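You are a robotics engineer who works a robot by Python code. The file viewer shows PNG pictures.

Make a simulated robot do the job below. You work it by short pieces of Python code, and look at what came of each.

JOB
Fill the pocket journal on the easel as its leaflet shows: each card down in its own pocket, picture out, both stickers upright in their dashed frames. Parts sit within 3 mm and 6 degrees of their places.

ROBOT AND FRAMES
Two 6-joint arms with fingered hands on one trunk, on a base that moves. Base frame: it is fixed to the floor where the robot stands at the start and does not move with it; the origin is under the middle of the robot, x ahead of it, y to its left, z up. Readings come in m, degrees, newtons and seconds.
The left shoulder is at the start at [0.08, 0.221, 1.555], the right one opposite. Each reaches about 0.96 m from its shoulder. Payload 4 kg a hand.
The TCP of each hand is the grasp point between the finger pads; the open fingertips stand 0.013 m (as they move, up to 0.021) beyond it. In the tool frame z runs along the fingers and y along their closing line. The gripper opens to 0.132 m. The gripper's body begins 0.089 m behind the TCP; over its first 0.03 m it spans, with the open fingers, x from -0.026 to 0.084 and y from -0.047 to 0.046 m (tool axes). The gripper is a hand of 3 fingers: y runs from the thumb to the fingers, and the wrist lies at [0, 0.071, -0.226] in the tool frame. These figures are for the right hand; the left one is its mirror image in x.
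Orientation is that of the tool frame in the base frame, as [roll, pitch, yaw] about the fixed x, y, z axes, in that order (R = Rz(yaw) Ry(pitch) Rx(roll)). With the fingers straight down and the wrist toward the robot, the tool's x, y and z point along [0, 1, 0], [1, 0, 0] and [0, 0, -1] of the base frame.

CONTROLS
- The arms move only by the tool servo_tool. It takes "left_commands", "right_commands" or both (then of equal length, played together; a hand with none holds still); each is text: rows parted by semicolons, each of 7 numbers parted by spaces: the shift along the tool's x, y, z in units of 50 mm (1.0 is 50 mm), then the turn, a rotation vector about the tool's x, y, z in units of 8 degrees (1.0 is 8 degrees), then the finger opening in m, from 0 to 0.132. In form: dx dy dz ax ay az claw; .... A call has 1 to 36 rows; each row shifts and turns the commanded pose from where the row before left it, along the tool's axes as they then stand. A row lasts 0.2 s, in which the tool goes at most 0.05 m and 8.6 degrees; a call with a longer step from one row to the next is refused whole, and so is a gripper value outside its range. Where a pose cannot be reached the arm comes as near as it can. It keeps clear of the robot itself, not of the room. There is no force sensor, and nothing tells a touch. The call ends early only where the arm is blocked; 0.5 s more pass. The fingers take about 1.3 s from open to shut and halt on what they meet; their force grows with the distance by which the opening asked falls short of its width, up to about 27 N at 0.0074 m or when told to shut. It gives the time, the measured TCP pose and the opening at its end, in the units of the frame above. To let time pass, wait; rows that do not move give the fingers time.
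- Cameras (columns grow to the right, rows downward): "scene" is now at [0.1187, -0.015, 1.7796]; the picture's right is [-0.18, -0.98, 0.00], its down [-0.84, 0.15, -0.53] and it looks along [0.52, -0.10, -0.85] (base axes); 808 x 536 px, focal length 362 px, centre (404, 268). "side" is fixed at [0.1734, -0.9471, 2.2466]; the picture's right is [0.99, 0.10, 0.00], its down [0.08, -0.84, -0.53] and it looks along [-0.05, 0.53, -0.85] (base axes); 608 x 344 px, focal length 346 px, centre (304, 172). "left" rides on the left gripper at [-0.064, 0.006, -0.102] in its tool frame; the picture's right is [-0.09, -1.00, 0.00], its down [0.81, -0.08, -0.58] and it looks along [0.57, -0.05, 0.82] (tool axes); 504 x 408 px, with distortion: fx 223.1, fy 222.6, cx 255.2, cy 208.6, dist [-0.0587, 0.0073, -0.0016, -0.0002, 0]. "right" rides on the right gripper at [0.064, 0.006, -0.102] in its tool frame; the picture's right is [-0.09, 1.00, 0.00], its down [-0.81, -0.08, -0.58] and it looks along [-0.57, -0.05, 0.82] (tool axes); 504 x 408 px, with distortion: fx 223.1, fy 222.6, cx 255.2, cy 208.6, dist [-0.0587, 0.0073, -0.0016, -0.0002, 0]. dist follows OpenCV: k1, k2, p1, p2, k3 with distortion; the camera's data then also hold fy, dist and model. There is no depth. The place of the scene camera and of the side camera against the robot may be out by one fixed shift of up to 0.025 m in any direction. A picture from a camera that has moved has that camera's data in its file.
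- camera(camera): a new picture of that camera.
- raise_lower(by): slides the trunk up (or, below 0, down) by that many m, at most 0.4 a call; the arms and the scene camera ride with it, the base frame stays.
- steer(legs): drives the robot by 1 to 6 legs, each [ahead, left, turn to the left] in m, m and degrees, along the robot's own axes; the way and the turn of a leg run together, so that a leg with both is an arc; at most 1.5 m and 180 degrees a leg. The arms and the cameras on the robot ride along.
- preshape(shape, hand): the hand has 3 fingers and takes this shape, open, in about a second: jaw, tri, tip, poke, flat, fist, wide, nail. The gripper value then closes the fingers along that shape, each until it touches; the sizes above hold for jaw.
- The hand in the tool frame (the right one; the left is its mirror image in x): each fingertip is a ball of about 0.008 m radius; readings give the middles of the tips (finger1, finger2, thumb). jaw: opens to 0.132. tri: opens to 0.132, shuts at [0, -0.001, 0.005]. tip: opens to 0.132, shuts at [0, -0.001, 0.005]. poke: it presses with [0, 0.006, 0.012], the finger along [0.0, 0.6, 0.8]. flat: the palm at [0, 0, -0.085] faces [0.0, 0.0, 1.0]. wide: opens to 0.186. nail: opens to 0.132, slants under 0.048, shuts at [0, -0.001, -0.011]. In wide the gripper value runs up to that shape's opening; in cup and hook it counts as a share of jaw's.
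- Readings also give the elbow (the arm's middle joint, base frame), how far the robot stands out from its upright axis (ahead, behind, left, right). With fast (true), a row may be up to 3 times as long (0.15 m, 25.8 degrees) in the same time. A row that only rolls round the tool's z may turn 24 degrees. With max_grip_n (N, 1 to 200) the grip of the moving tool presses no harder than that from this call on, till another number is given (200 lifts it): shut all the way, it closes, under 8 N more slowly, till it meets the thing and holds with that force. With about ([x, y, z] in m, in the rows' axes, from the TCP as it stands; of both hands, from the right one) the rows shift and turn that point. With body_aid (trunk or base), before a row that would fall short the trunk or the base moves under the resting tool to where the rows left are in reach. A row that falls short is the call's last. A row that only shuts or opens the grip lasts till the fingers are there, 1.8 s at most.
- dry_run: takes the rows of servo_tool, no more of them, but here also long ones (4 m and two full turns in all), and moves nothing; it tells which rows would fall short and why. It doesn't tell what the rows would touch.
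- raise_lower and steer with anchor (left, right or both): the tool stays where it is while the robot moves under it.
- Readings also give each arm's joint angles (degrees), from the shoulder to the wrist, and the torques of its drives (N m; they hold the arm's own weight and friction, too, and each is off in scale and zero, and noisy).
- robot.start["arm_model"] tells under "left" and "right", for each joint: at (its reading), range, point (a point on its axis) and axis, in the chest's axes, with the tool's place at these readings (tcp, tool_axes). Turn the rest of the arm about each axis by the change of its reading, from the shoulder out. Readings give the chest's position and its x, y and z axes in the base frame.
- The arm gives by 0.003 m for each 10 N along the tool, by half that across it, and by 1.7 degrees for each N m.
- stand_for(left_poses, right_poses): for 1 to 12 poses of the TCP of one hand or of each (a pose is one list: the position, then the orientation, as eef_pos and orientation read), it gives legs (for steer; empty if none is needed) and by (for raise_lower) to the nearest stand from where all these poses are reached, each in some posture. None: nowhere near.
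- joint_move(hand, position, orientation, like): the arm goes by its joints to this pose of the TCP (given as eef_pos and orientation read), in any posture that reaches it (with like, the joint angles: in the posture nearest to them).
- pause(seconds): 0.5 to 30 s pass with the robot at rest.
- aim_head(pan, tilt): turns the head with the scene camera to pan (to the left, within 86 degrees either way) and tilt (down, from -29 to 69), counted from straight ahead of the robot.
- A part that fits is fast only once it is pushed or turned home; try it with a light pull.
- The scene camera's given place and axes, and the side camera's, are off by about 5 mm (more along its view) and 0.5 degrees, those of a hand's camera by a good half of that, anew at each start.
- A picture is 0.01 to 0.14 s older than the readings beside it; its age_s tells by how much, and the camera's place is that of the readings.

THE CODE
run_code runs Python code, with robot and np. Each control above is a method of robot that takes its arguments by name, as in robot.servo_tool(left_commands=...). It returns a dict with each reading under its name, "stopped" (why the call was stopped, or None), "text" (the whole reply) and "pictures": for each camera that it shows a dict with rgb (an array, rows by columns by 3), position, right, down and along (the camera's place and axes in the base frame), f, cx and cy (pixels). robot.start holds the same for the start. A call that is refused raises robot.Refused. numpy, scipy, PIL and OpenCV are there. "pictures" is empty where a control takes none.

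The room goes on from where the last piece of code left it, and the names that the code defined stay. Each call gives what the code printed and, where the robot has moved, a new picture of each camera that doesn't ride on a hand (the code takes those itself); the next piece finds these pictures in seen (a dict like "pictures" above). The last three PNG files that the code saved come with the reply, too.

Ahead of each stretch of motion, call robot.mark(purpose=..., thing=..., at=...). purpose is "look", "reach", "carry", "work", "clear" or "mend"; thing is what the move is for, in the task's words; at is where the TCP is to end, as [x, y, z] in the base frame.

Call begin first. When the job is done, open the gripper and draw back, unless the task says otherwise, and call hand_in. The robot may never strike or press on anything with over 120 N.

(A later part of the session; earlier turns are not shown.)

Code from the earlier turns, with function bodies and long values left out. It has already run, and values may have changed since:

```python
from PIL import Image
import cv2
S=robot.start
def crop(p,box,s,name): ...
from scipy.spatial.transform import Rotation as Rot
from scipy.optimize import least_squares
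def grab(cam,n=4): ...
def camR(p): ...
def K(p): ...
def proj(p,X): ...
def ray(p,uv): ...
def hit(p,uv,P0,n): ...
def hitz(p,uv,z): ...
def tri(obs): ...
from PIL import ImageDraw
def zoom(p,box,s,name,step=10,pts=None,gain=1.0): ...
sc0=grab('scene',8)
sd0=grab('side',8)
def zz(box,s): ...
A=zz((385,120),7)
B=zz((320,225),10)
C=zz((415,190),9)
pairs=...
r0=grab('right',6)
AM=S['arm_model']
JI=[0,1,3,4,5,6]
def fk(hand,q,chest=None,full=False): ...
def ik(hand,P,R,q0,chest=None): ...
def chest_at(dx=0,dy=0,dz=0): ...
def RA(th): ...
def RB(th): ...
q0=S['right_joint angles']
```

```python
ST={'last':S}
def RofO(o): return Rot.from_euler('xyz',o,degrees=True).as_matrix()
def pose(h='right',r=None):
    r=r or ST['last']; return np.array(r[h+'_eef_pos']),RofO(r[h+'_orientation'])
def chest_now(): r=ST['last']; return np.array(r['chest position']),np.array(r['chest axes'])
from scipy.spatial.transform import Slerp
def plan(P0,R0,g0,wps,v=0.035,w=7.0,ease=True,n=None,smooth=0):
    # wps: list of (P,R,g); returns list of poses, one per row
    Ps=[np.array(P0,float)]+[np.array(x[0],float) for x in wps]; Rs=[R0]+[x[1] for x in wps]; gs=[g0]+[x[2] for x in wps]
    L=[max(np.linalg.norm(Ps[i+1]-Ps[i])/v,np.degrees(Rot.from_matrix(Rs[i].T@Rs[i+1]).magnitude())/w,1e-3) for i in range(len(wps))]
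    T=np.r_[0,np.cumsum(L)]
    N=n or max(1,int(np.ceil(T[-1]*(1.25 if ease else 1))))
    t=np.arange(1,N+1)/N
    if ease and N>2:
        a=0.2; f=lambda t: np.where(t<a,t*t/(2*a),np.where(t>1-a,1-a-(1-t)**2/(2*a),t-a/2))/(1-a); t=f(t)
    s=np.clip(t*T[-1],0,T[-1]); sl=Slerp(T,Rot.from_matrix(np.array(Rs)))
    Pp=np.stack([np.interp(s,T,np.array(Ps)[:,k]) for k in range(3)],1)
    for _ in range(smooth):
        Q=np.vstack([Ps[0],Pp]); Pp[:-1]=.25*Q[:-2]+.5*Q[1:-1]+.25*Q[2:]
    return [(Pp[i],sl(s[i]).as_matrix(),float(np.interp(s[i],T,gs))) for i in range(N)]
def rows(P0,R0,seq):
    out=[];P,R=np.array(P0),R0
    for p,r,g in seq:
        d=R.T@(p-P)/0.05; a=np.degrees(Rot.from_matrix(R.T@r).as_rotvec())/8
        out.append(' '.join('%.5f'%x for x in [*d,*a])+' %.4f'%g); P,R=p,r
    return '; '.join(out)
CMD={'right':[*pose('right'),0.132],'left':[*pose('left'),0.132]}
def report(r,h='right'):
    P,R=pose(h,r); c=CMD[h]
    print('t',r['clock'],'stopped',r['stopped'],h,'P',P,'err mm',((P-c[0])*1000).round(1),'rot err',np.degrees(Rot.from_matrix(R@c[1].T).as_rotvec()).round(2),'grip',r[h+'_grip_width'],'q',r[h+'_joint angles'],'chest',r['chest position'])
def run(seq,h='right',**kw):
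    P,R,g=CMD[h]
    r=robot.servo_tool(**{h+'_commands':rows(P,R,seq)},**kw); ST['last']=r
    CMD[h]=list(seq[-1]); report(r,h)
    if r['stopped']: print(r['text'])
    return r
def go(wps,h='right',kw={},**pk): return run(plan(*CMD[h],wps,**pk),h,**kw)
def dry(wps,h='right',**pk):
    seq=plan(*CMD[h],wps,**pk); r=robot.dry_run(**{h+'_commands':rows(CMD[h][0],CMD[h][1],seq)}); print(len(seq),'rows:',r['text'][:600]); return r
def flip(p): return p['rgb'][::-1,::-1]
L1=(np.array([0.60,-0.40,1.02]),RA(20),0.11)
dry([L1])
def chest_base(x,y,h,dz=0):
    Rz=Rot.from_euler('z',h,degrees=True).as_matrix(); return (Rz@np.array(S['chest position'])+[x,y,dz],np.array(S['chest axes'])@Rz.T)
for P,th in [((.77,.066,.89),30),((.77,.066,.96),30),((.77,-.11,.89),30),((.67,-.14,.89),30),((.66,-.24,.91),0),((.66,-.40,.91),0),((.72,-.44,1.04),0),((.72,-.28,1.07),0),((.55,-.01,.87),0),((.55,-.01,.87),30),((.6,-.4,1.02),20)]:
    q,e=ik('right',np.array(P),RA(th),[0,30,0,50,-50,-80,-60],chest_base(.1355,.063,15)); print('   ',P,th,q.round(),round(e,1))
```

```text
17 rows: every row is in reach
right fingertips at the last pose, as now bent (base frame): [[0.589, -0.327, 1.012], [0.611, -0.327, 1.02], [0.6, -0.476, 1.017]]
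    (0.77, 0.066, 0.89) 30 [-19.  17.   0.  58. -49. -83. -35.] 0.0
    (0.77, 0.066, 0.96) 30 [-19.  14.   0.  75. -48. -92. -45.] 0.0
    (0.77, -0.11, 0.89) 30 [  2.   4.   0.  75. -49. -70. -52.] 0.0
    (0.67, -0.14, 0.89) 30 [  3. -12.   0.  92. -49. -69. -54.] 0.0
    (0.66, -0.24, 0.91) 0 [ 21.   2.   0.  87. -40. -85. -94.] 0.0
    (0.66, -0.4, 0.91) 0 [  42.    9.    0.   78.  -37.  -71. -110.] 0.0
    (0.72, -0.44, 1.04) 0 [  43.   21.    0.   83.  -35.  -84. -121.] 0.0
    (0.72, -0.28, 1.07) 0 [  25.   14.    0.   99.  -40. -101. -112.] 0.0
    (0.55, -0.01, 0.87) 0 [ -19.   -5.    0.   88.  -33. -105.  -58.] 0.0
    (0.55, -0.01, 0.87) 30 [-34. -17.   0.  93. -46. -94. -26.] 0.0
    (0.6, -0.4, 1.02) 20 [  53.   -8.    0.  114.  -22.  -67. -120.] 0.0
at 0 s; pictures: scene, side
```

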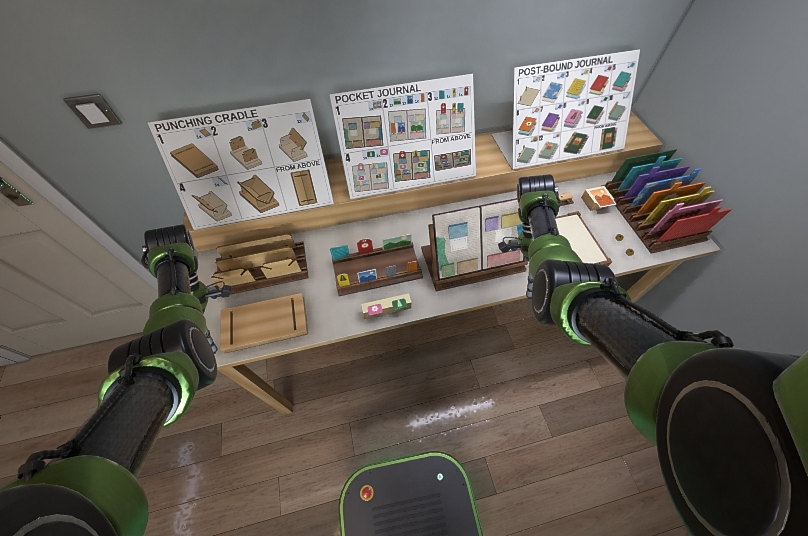

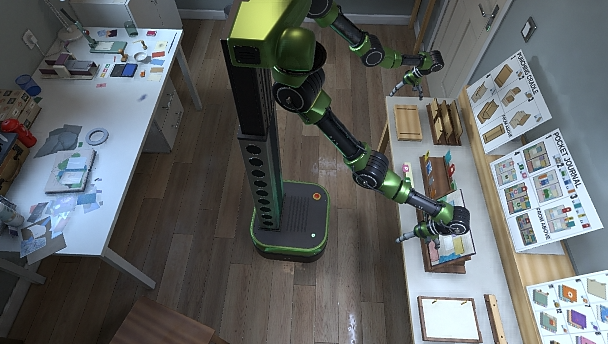

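```python
robot.mark(purpose='reach',thing='green landscape card',at=[0.60,-0.40,1.02])
L1=(np.array([0.60,-0.40,1.02]),RA(20),0.132)
go([L1])
pA=grab('right',4)
r=robot.steer(legs=[[0.131,0.033,15]],anchor='right'); ST['last']=r; report(r); print(r['text'])
pB=grab('right',4)
Image.fromarray(flip(pB)).resize((1260,1020),Image.BICUBIC).save('a.png')
```

```text
t 4.5 stopped None right P [ 0.598  -0.4003  1.0195] err mm [-2.  -0.3 -0.5] rot err [0.09 0.1  0.23] grip 0.1319 q [14.1, 11.2, 0.0, 91.9, -35.0, -76.1, -96.6] chest [0.0038, -0.0001, 1.5543]
t 8.6 stopped None right P [ 0.599  -0.4014  1.022 ] err mm [-1.  -1.4  2. ] rot err [ 0.28 -0.2  -0.1 ] grip 0.1319 q [51.1, -8.8, 0.0, 114.4, -22.9, -67.9, -117.2] chest [0.1302, 0.0496, 1.5555]
clock: 8.6
left_eef_pos: [0.5731, 0.581, 0.9432]
left_orientation: [-180.0, 0.1, 104.9]
left_grip_width: 0.1318
left_shape: jaw
left_fingertips: [[-0.0122, 0.0746, 0.0047], [0.012, 0.0726, 0.0047], [-0.0004, -0.0751, 0.004]]
left_joint angles: [17.7, 37.6, 0.0, 39.8, -12.5, -115.5, -19.2]
left_joint torques: [-2.9, 17.57, -0.77, 7.0, 0.07, -0.46, 0.08]
left_elbow: [0.3653, 0.424, 1.283]
right_eef_pos: [0.599, -0.4014, 1.022]
right_orientation: [179.7, 20.2, 179.8]
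right_grip_width: 0.1319
right_shape: jaw
right_fingertips: [[0.0118, 0.074, 0.0052], [-0.0121, 0.0741, 0.0048], [-0.0002, -0.0749, 0.0035]]
right_joint angles: [51.1, -8.8, 0.0, 114.4, -22.9, -67.9, -117.2]
right_joint torques: [-2.43, 5.89, -0.24, 4.64, -0.37, 0.4, 0.07]
right_elbow: [0.2449, -0.1295, 1.1799]
trunk travel left (down, up): [-0.808, 0.032]
robot x, y, heading: [0.129, 0.0487, 15.1]
stands out: [0.702, 0.29, 0.448, 0.644]
chest position: [0.1302, 0.0496, 1.5555]
chest axes: [[0.9664, 0.2569, -0.0022], [-0.2569, 0.9664, -0.0001], [0.0021, 0.0007, 1.0]]
head pan, tilt: [-10.3, 58.0]
at 9 s; pictures: scene, side, a.png
```

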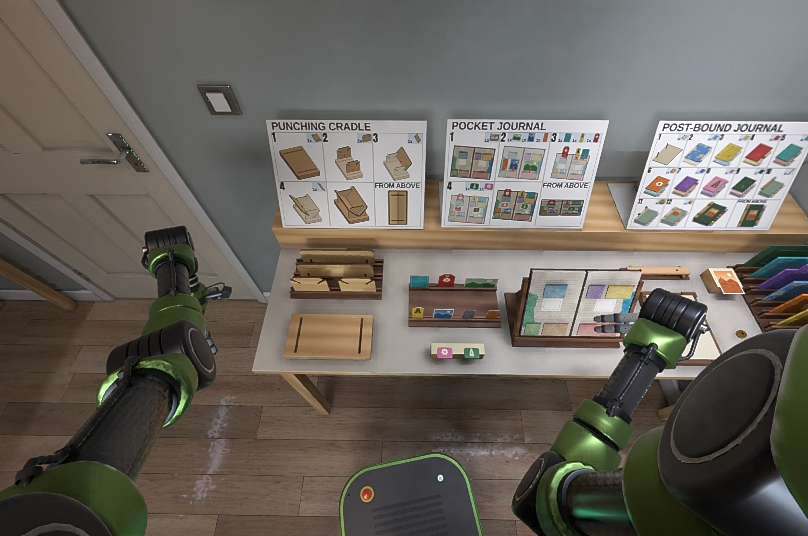

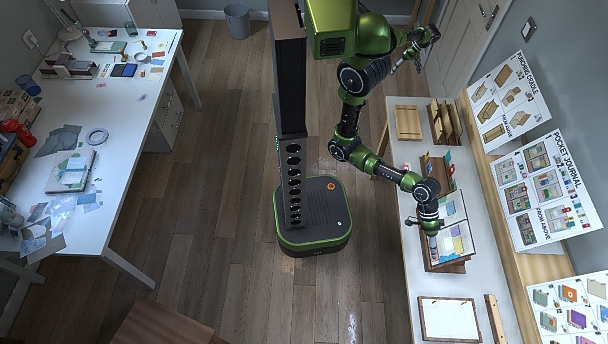

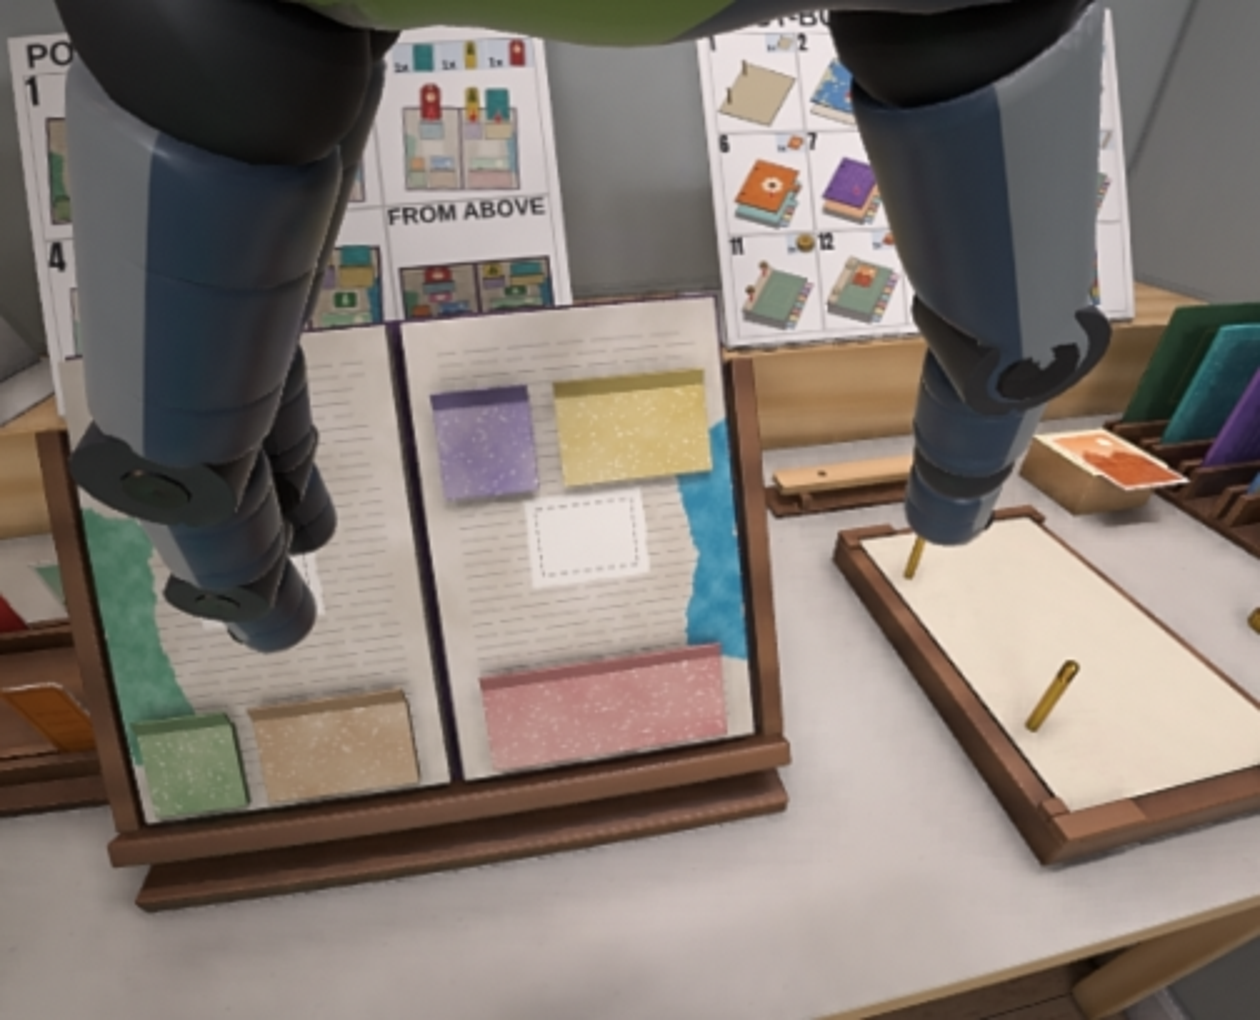

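```python
sc1=grab('scene',4); sd1=grab('side',4)
r=robot.preshape(shape='tip',hand='right'); ST['last']=r; report(r); print(r['right_fingertips'],r['right_shape'])
CMD['right']=[*pose('right'),0.132]
robot.mark(purpose='reach',thing='green landscape card',at=[0.62,-0.26,1.02])
r=go([(np.array([0.62,-0.26,1.02]),RA(20),0.11)]); print(r['right_fingertips'])
pC=grab('right',4)
Image.fromarray(flip(pC)).resize((1260,1020),Image.BICUBIC).save('a.png')
```

```text
t 9.5 stopped None right P [ 0.5989 -0.4015  1.022 ] err mm [-1.1 -1.5  2. ] rot err [ 0.28 -0.2  -0.1 ] grip 0.1319 q [51.1, -8.8, 0.0, 114.4, -22.9, -67.9, -117.2] chest [0.1302, 0.0494, 1.5555]
[[0.0118, 0.074, 0.0052], [-0.0121, 0.0741, 0.0048], [-0.0002, -0.0749, 0.0035]] tip
t 11.2 stopped None right P [ 0.6198 -0.2591  1.0204] err mm [-0.2  0.9  0.4] rot err [-0.19 -0.1  -0.37] grip 0.1083 q [24.1, -14.5, 0.0, 119.2, -37.2, -80.3, -93.2] chest [0.1302, 0.0497, 1.5555]
[[0.0117, 0.0624, 0.0065], [-0.0117, 0.0624, 0.006], [0.0002, -0.0625, 0.003]]
at 11 s; pictures: scene, side, a.png
```

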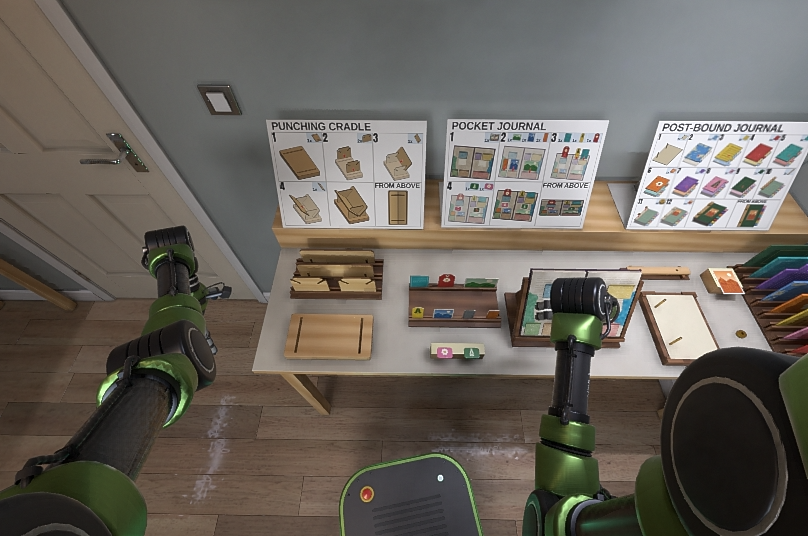

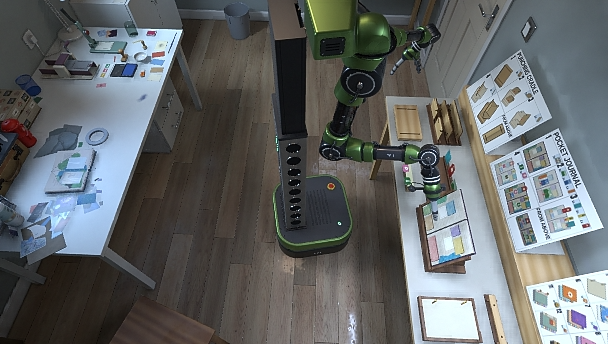

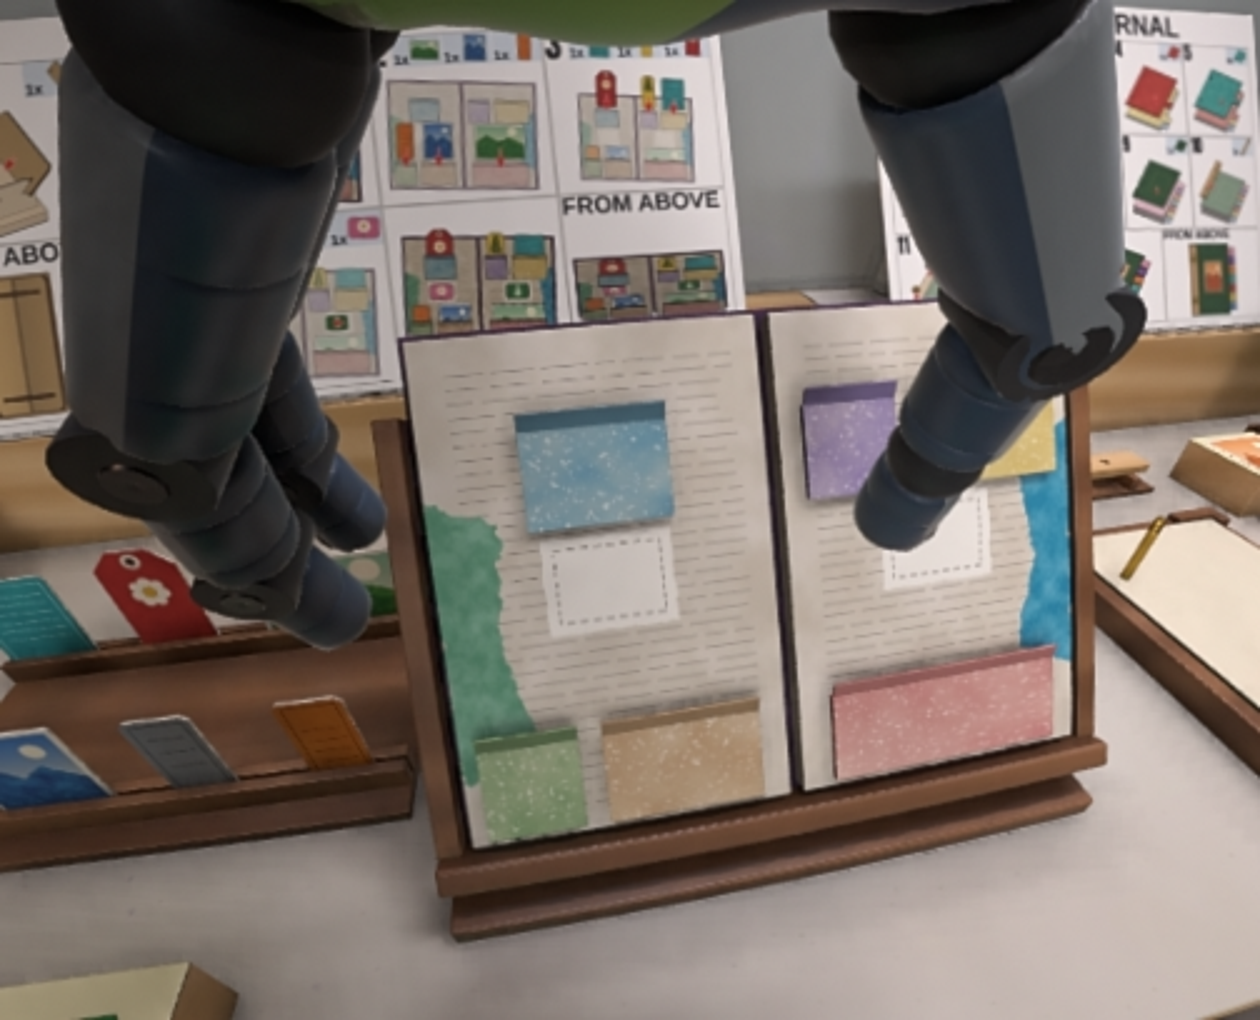

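```python
W,H=504,408
def fz(p,box,s,name,step=10,pts=None,gain=1.0):
    # zoom on the upside-down hand picture, shown upright; labels are in flipped pixel coordinates
    if pts is not None: pts=np.array([W-1,H-1])-np.atleast_2d(pts)
    return zoom(flip(p),box,s,name,step,pts,gain)
def uf(u,v): return (W-1-u,H-1-v)
D=lambda x,y: uf(x/2.5-.5,y/2.5-.5)
prs={'frTL':((536,506),None),'RpageTL':((402,322),(768,313)),'RpageBL':((465,780),(805,789)),'RpageBR':((753,733),(1072,737)),'LpageBR':((449,782),(791,792)),'LpageBL':((145,822),(473,848)),
'pinkTL':((481,678),(833,684)),'pinkTR':((720,645),(1053,646)),'purTL':((431,394),(803,388)),'purTR':((527,386),(896,381)),'tanTR':((404,690),(758,699)),'grTL':((133,722),(475,739))}
for k,(a,b) in prs.items():
    if b: print(k,*tri([(pB,D(*a)),(pC,D(*b))]))
fz(pC,(150,110,330,350),5,'a.png')
fz(pB,(150,110,330,330),5,'b.png')
```

```text
RpageTL [ 0.7319 -0.3257  1.0297] [array([-0. , -0.1]), array([-0. ,  0.1])]
RpageBL [ 0.6338 -0.332   0.8637] [array([-0.1,  0.6]), array([-0.1, -0.6])]
RpageBR [ 0.6411 -0.4595  0.8637] [array([-0. , -0.2]), array([0.1, 0.2])]
LpageBR [ 0.6328 -0.3255  0.8648] [array([-0.1,  0.5]), array([-0. , -0.5])]
LpageBL [ 0.6251 -0.1978  0.8644] [array([-0. ,  0.1]), array([-0. , -0.1])]
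pinkTL [ 0.6548 -0.344   0.9039] [array([-0. ,  0.3]), array([-0. , -0.3])]
pinkTR [ 0.6606 -0.446   0.9037] [array([0. , 0.4]), array([-0. , -0.4])]
purTL [ 0.7126 -0.3359  1.0063] [array([0. , 0.2]), array([ 0. , -0.1])]
purTR [ 0.714  -0.3738  1.0062] [array([0. , 0.4]), array([ 0. , -0.4])]
tanTR [ 0.6522 -0.3125  0.9035] [array([-0. ,  0.1]), array([-0. , -0.1])]
grTL [ 0.6452 -0.2041  0.9058] [array([-0.1,  0.3]), array([ 0. , -0.4])]
at 11 s; pictures: a.png, b.png
```

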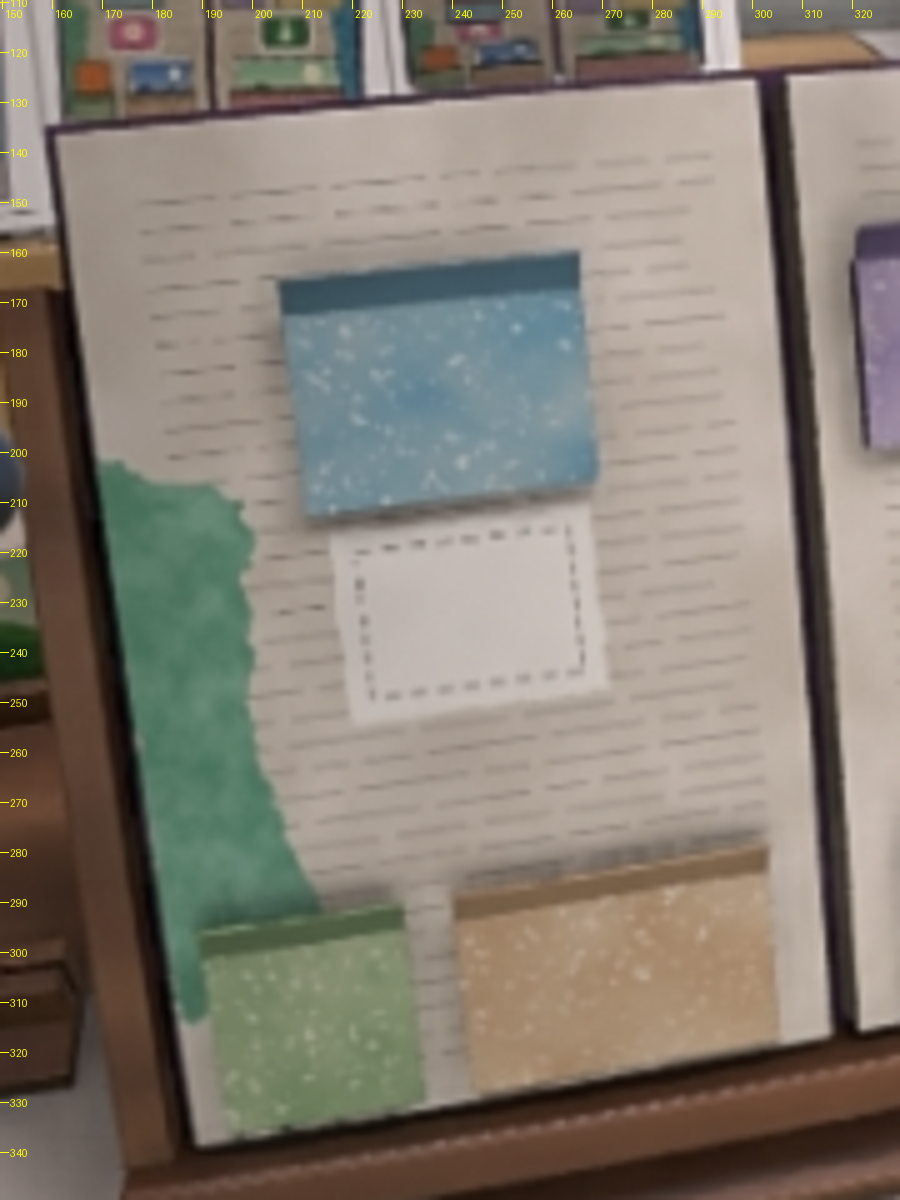

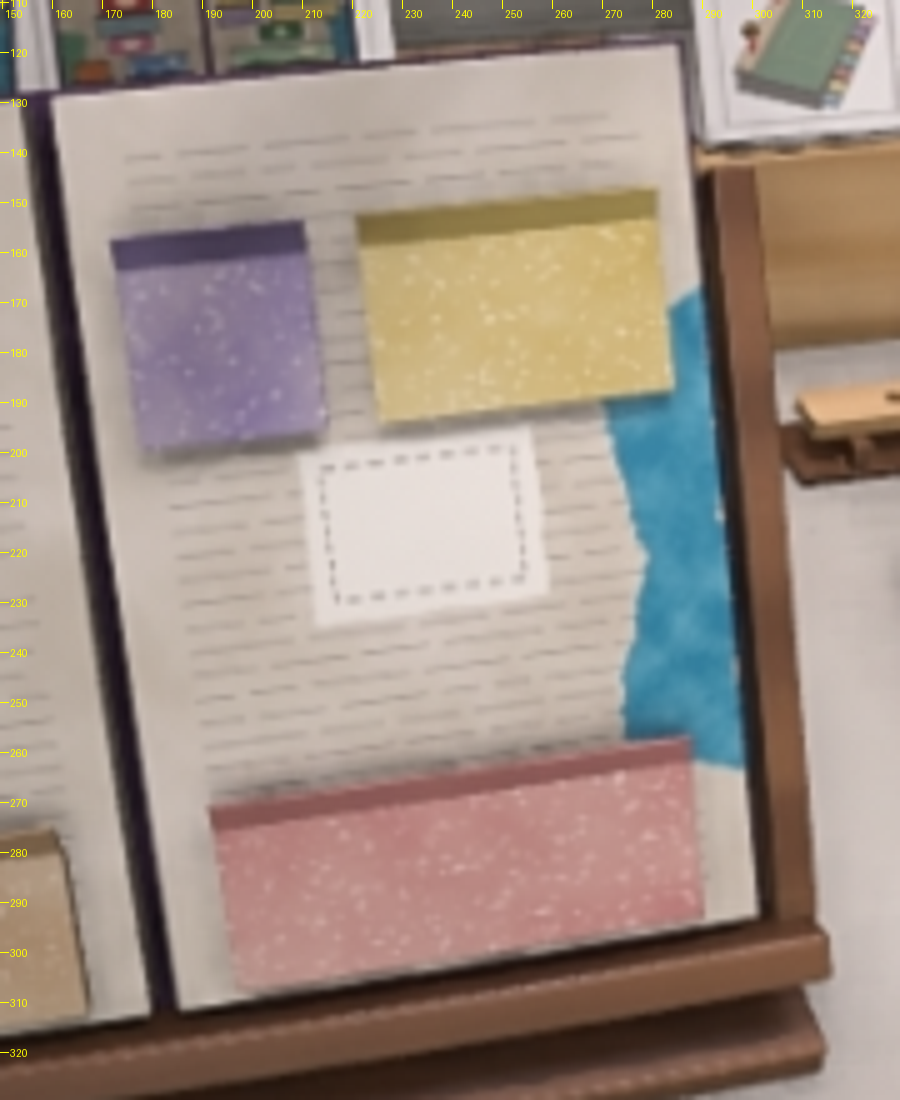

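```python
def frame(O,yaw,tilt):
    Rz=Rot.from_euler('z',yaw,degrees=True).as_matrix(); t=np.radians(tilt)
    U=Rz@np.array([0,-1.,0]); V=Rz@np.array([np.sin(t),0,np.cos(t)]); N=np.cross(U,V)
    return np.array(O,float),np.array([U,V,N]).T
def rect(p,F,u0,u1,v0,v1,h=0,res=0.25,gray=False):
    O,M=F; us=np.arange(u0,u1,res); vs=np.arange(v1,v0,-res); uu,vv=np.meshgrid(us,vs)
    X=O+(np.stack([uu.ravel(),vv.ravel(),np.full(uu.size,h)],1)/1000)@M.T
    m=proj(p,X).astype(np.float32)
    im=cv2.remap(p['rgb'].astype(np.float32),m[:,0].reshape(uu.shape),m[:,1].reshape(uu.shape),cv2.INTER_CUBIC)
    return im.mean(2) if gray else np.clip(im,0,255).astype(np.uint8)
def rshow(p,F,u0,u1,v0,v1,h=0,res=0.25,step=10,gain=1.0,pts=None,rects=None):
    im=Image.fromarray(np.clip(rect(p,F,u0,u1,v0,v1,h,res).astype(float)*gain,0,255).astype(np.uint8)); d=ImageDraw.Draw(im)
    for u in range(int(np.ceil(u0/step))*step,int(u1),step):
        x=(u-u0)/res; d.line([(x,0),(x,8)],fill=(255,0,0)); d.text((x+2,8),str(u),fill=(255,0,0))
    for v in range(int(np.ceil(v0/step))*step,int(v1),step):
        y=(v1-v)/res; d.line([(0,y),(8,y)],fill=(255,0,0)); d.text((10,y-5),str(v),fill=(255,0,0))
    if pts is not None:
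        for u,v in pts:
            x=(u-u0)/res;y=(v1-v)/res; d.line([(x-4,y),(x+4,y)],fill=(255,0,0)); d.line([(x,y-4),(x,y+4)],fill=(255,0,0))
    for (a,b,c,e) in rects or []:
        d.rectangle([(a-u0)/res,(v1-e)/res,(b-u0)/res,(v1-c)/res],outline=(255,0,0))
    return im
def hcat(ims,name):
    o=Image.new('RGB',(sum(i.width for i in ims),max(i.height for i in ims))); x=0
    for i in ims: o.paste(i,(x,0)); x+=i.width
    o.save(name)
def vcat(ims,name):
    o=Image.new('RGB',(max(i.width for i in ims),sum(i.height for i in ims))); y=0
    for i in ims: o.paste(i,(0,y)); y+=i.height
    o.save(name)
PF=frame([0.6333,-0.3288,0.864],3.4,30.5); print(PF)
from scipy.ndimage import gaussian_filter
from scipy.optimize import minimize
def hp(a,s=8): return a-gaussian_filter(a,s)
def ncc(a,b): a=a-a.mean(); b=b-b.mean(); return (a*b).sum()/np.sqrt((a*a).sum()*(b*b).sum())
def depth(p1,p2,F,box,hs=np.arange(-6,12,.5),dvs=np.arange(-1.5,1.6,.25)):
    best=(-1,)
    for h in hs:
        a=hp(rect(p1,F,*box,h,.5,True),5)
        for dv in dvs:
            b=hp(rect(p2,F,box[0],box[1],box[2]+dv,box[3]+dv,h,.5,True),5)
            c=ncc(a,b)
            if c>best[0]: best=(c,h,dv)
    c,h,dv=best
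    f=lambda x:-ncc(hp(rect(p1,F,*box,x[0],.5,True),5),hp(rect(p2,(F[0]+F[1][:,1]*x[1]/1000,F[1]),*box,x[0],.5,True),5))
    s=minimize(f,[h,dv],method='Nelder-Mead',options=dict(initial_simplex=[[h,dv],[h+.3,dv],[h,dv+.2]],xatol=.02))
    return np.round([-s.fun,*s.x],2)
rshow(pB,PF,-140,140,-10,200,res=.25).save('a.png'); rshow(pC,PF,-140,140,-10,200,res=.25).save('b.png')
```

```text
(array([ 0.6333, -0.3288,  0.864 ]), array([[ 0.0593,  0.5066, -0.8601],
       [-0.9982,  0.0301, -0.0511],
       [ 0.    ,  0.8616,  0.5075]]))
at 11 s; pictures: a.png, b.png
```

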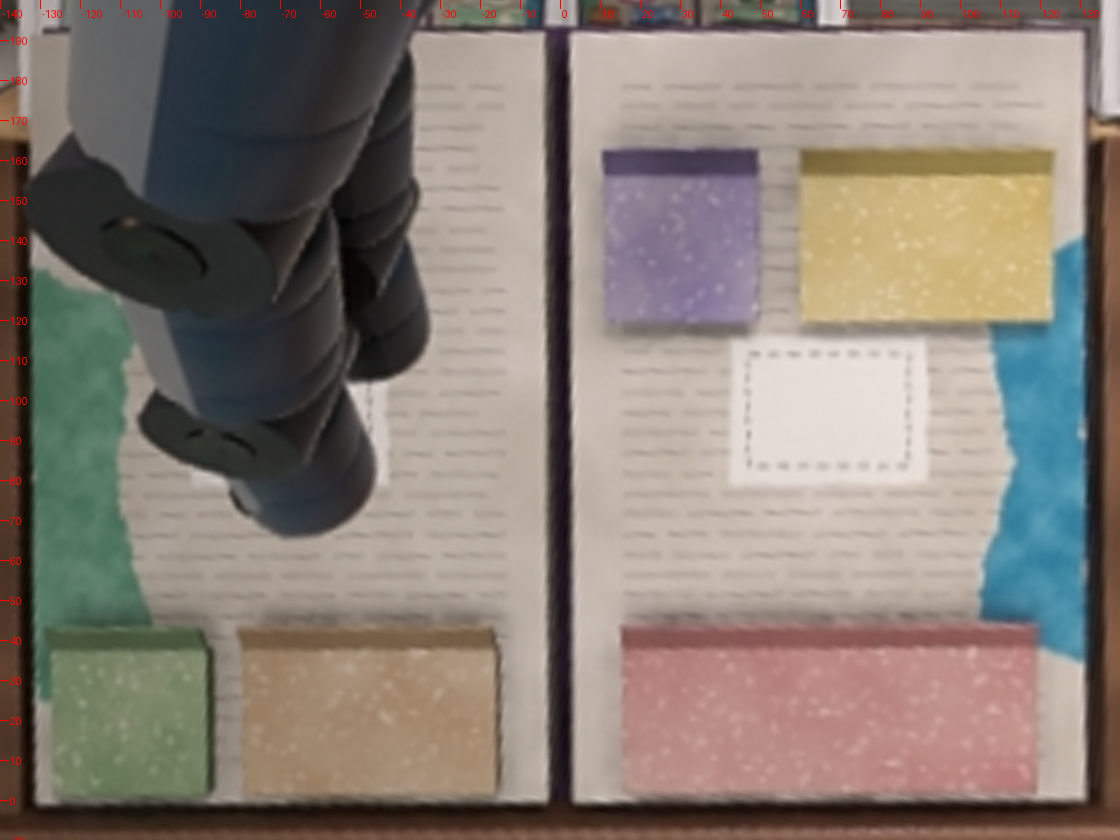

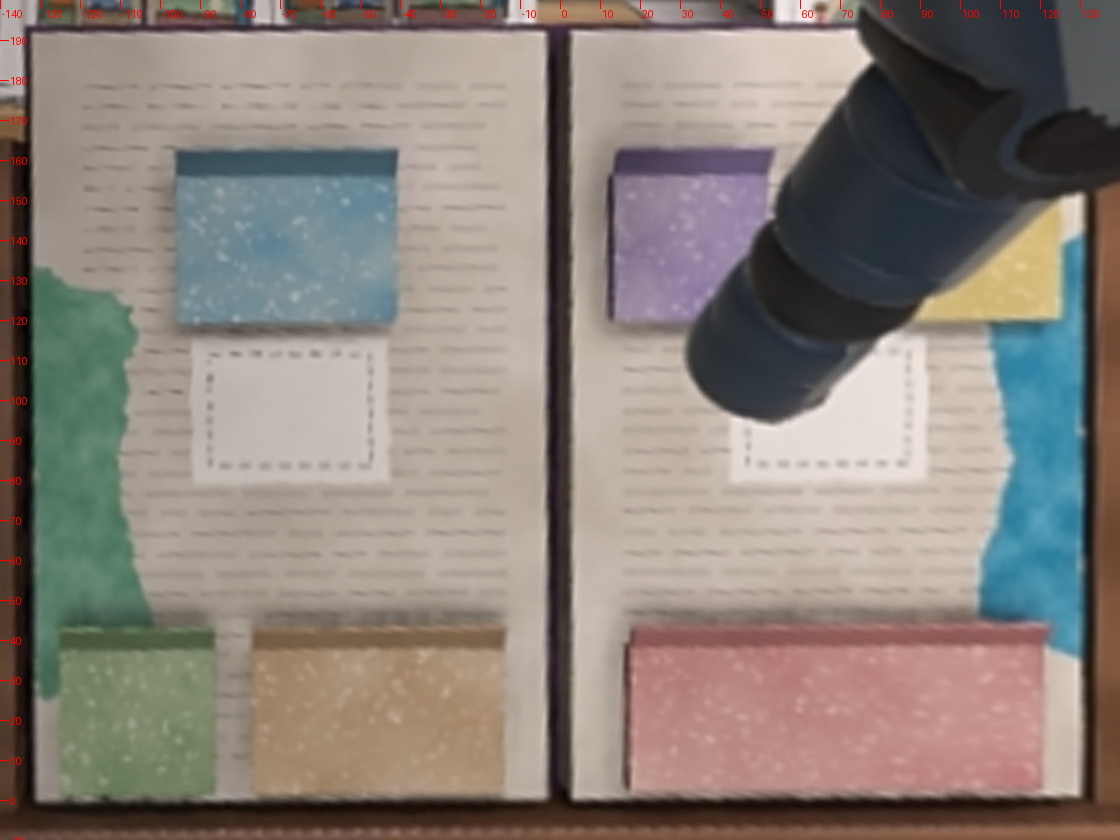

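```python
for nm,box in [('R top',(12,65,167,183)),('R low',(12,60,50,76)),('R low2',(60,112,50,76)),('L low',(-115,-60,50,64)),('L low2',(-55,-10,50,64)),('L mid',(-30,-5,70,180)),('pink',(22,112,5,35)),('pinkTop',(22,112,24,36)),('pinkBot',(22,112,4,16)),('tan',(-74,-20,5,35)),('green',(-122,-93,5,35)),('purple',(16,32,125,153))]:
    print(nm,depth(pB,pC,PF,box,hs=np.arange(-2,7,1.),dvs=np.arange(-1,1.1,.5)))
hcat([rshow(p,PF,5,60,110,170,h=3,res=.1,step=5,gain=1.3) for p in (pB,pC)],'a.png')
hcat([rshow(p,PF,5,35,-5,55,h=3,res=.1,step=5,gain=1.3) for p in (pB,pC,r0)],'b.png')
```

```text
R top [0.9  0.18 0.49]
R low [ 0.88 -0.36  0.62]
R low2 [ 0.93 -0.52  0.64]
L low [0.94 0.38 0.53]
L low2 [ 0.9  -0.01  0.55]
L mid [0.93 0.38 0.45]
pink [0.86 2.67 0.8 ]
pinkTop [0.86 2.74 0.77]
pinkBot [0.85 2.59 0.86]
tan [0.91 3.22 0.63]
green [0.94 3.47 0.59]
purple [0.87 3.53 0.48]
at 11 s; pictures: a.png, b.png
```

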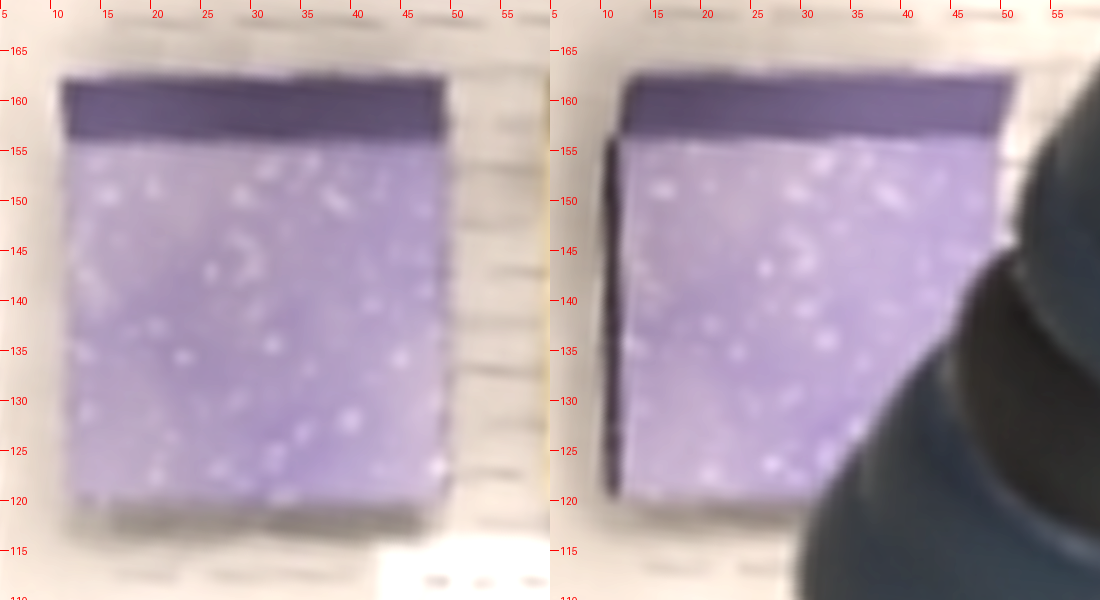

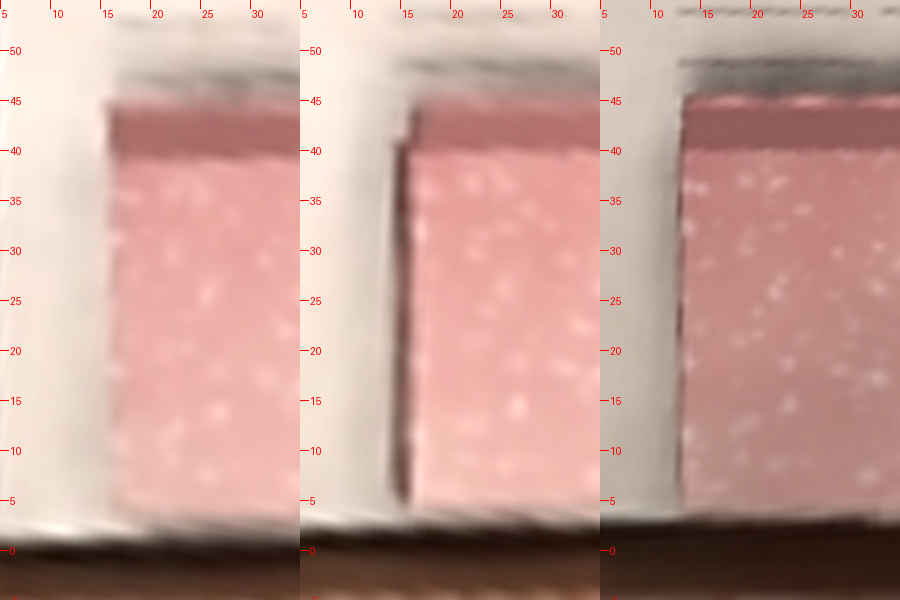

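```python
robot.mark(purpose='reach',thing='green landscape card',at=[0.655,-0.09,1.0])
r=go([(np.array([0.63,-0.14,1.015]),RA(20),0.11),(np.array([0.655,-0.09,1.0]),RA(20),0.11)],smooth=2); print(r['right_fingertips'])
pD=grab('right',4)
Image.fromarray(flip(pD)).resize((1260,1020),Image.BICUBIC).save('a.png')
```

```text
t 13.2 stopped None right P [ 0.6554 -0.0881  0.9997] err mm [ 0.4  1.9 -0.3] rot err [-0.28 -0.1  -0.4 ] grip 0.1101 q [-6.8, -6.4, 0.0, 108.5, -44.8, -98.4, -69.0] chest [0.1308, 0.0519, 1.5556]
[[0.0126, 0.0625, 0.0056], [-0.0115, 0.0633, 0.0056], [-0.0006, -0.0643, 0.0048]]
at 13 s; pictures: scene, side, a.png
```

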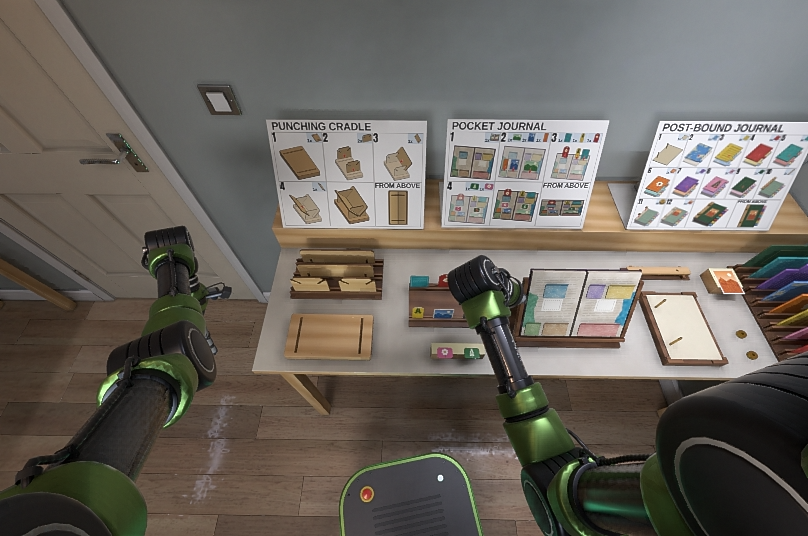

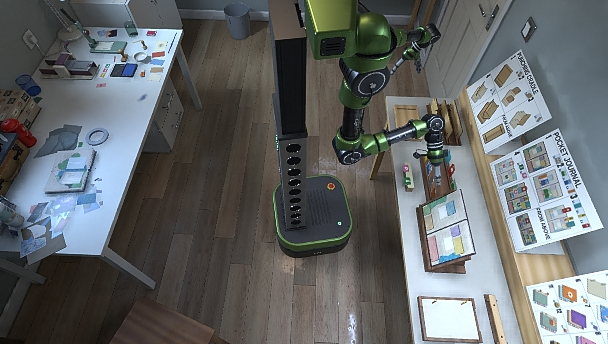

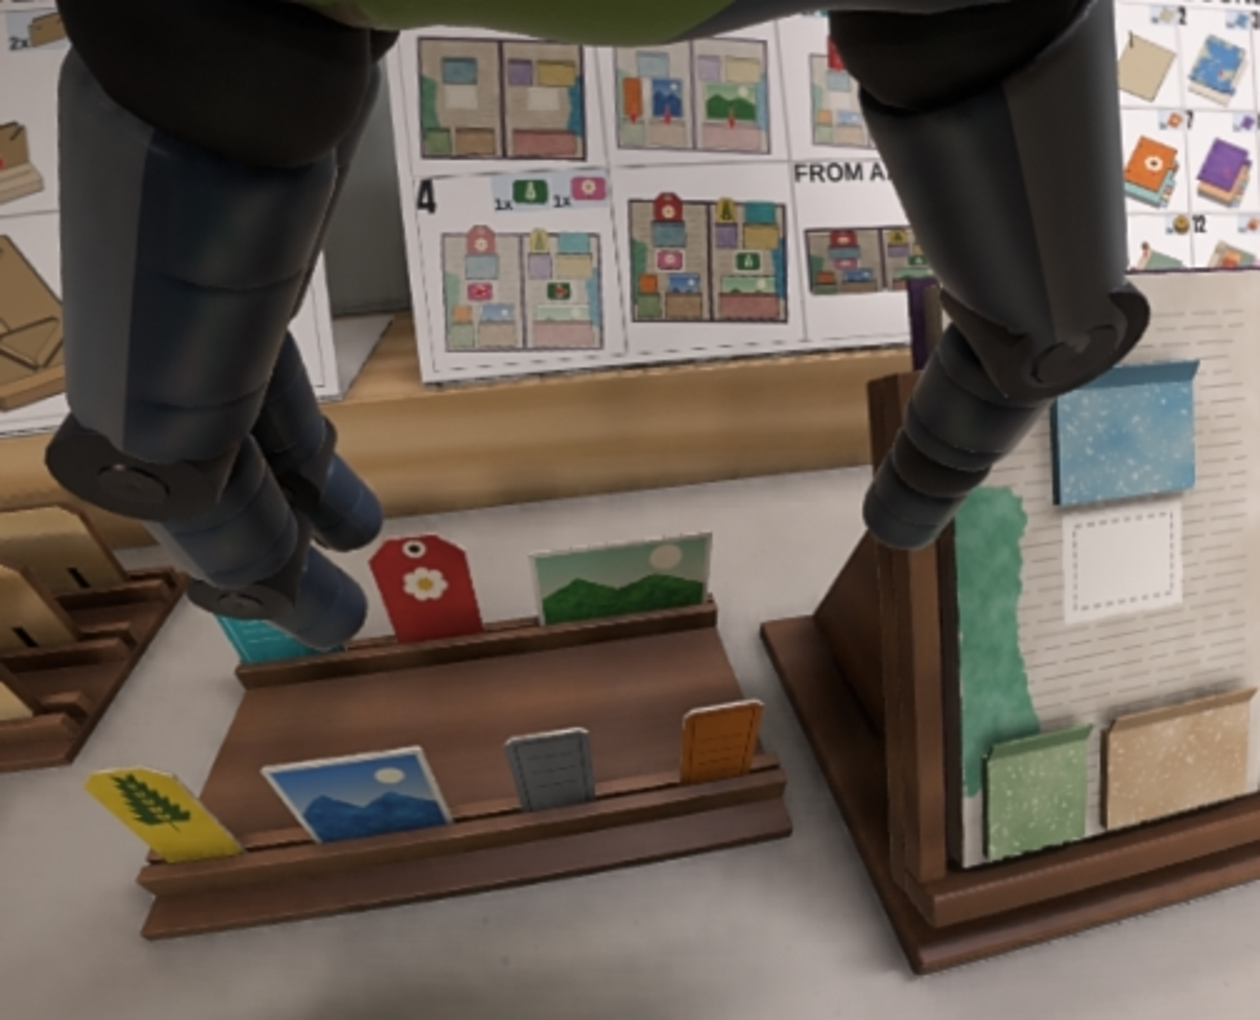

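```python
pD['read']=r
def ball_outline(p,C,rad=0.008,n=40):
    d=C-p['position']; L=np.linalg.norm(d); d/=L
    a=np.cross(d,[0,0,1.]); a/=np.linalg.norm(a); b=np.cross(d,a)
    t=np.linspace(0,2*np.pi,n,endpoint=False); rr=rad*np.sqrt(1-(rad/L)**2)
    return proj(p,C-d*rad*rad/L+rr*(np.outer(np.cos(t),a)+np.outer(np.sin(t),b)))
def tips_world(r,h='right'):
    P,R=pose(h,r); return P+np.array(r[h+'_fingertips'])@R.T
o=np.vstack([ball_outline(pD,c,n=16) for c in tips_world(r)])
hcat([fz(pD,(95,175,170,270),8,None,pts=o,gain=1.8),fz(pD,(335,160,400,230),8,None,pts=o,gain=1.8)],'a.png')
fz(pD,(135,200,315,335),7,'b.png')
fz(pC,(0,205,180,340),7,'c.png')
P,R=pose(); print(R.T@(pD['position']-P), camR(pD)@R)
```

```text
[ 0.0643  0.0059 -0.1026] [[-0.0916  0.9959 -0.0007]
 [-0.8153 -0.0753 -0.5741]
 [-0.5718 -0.052   0.8187]]
at 13 s; pictures: a.png, b.png, c.png
```

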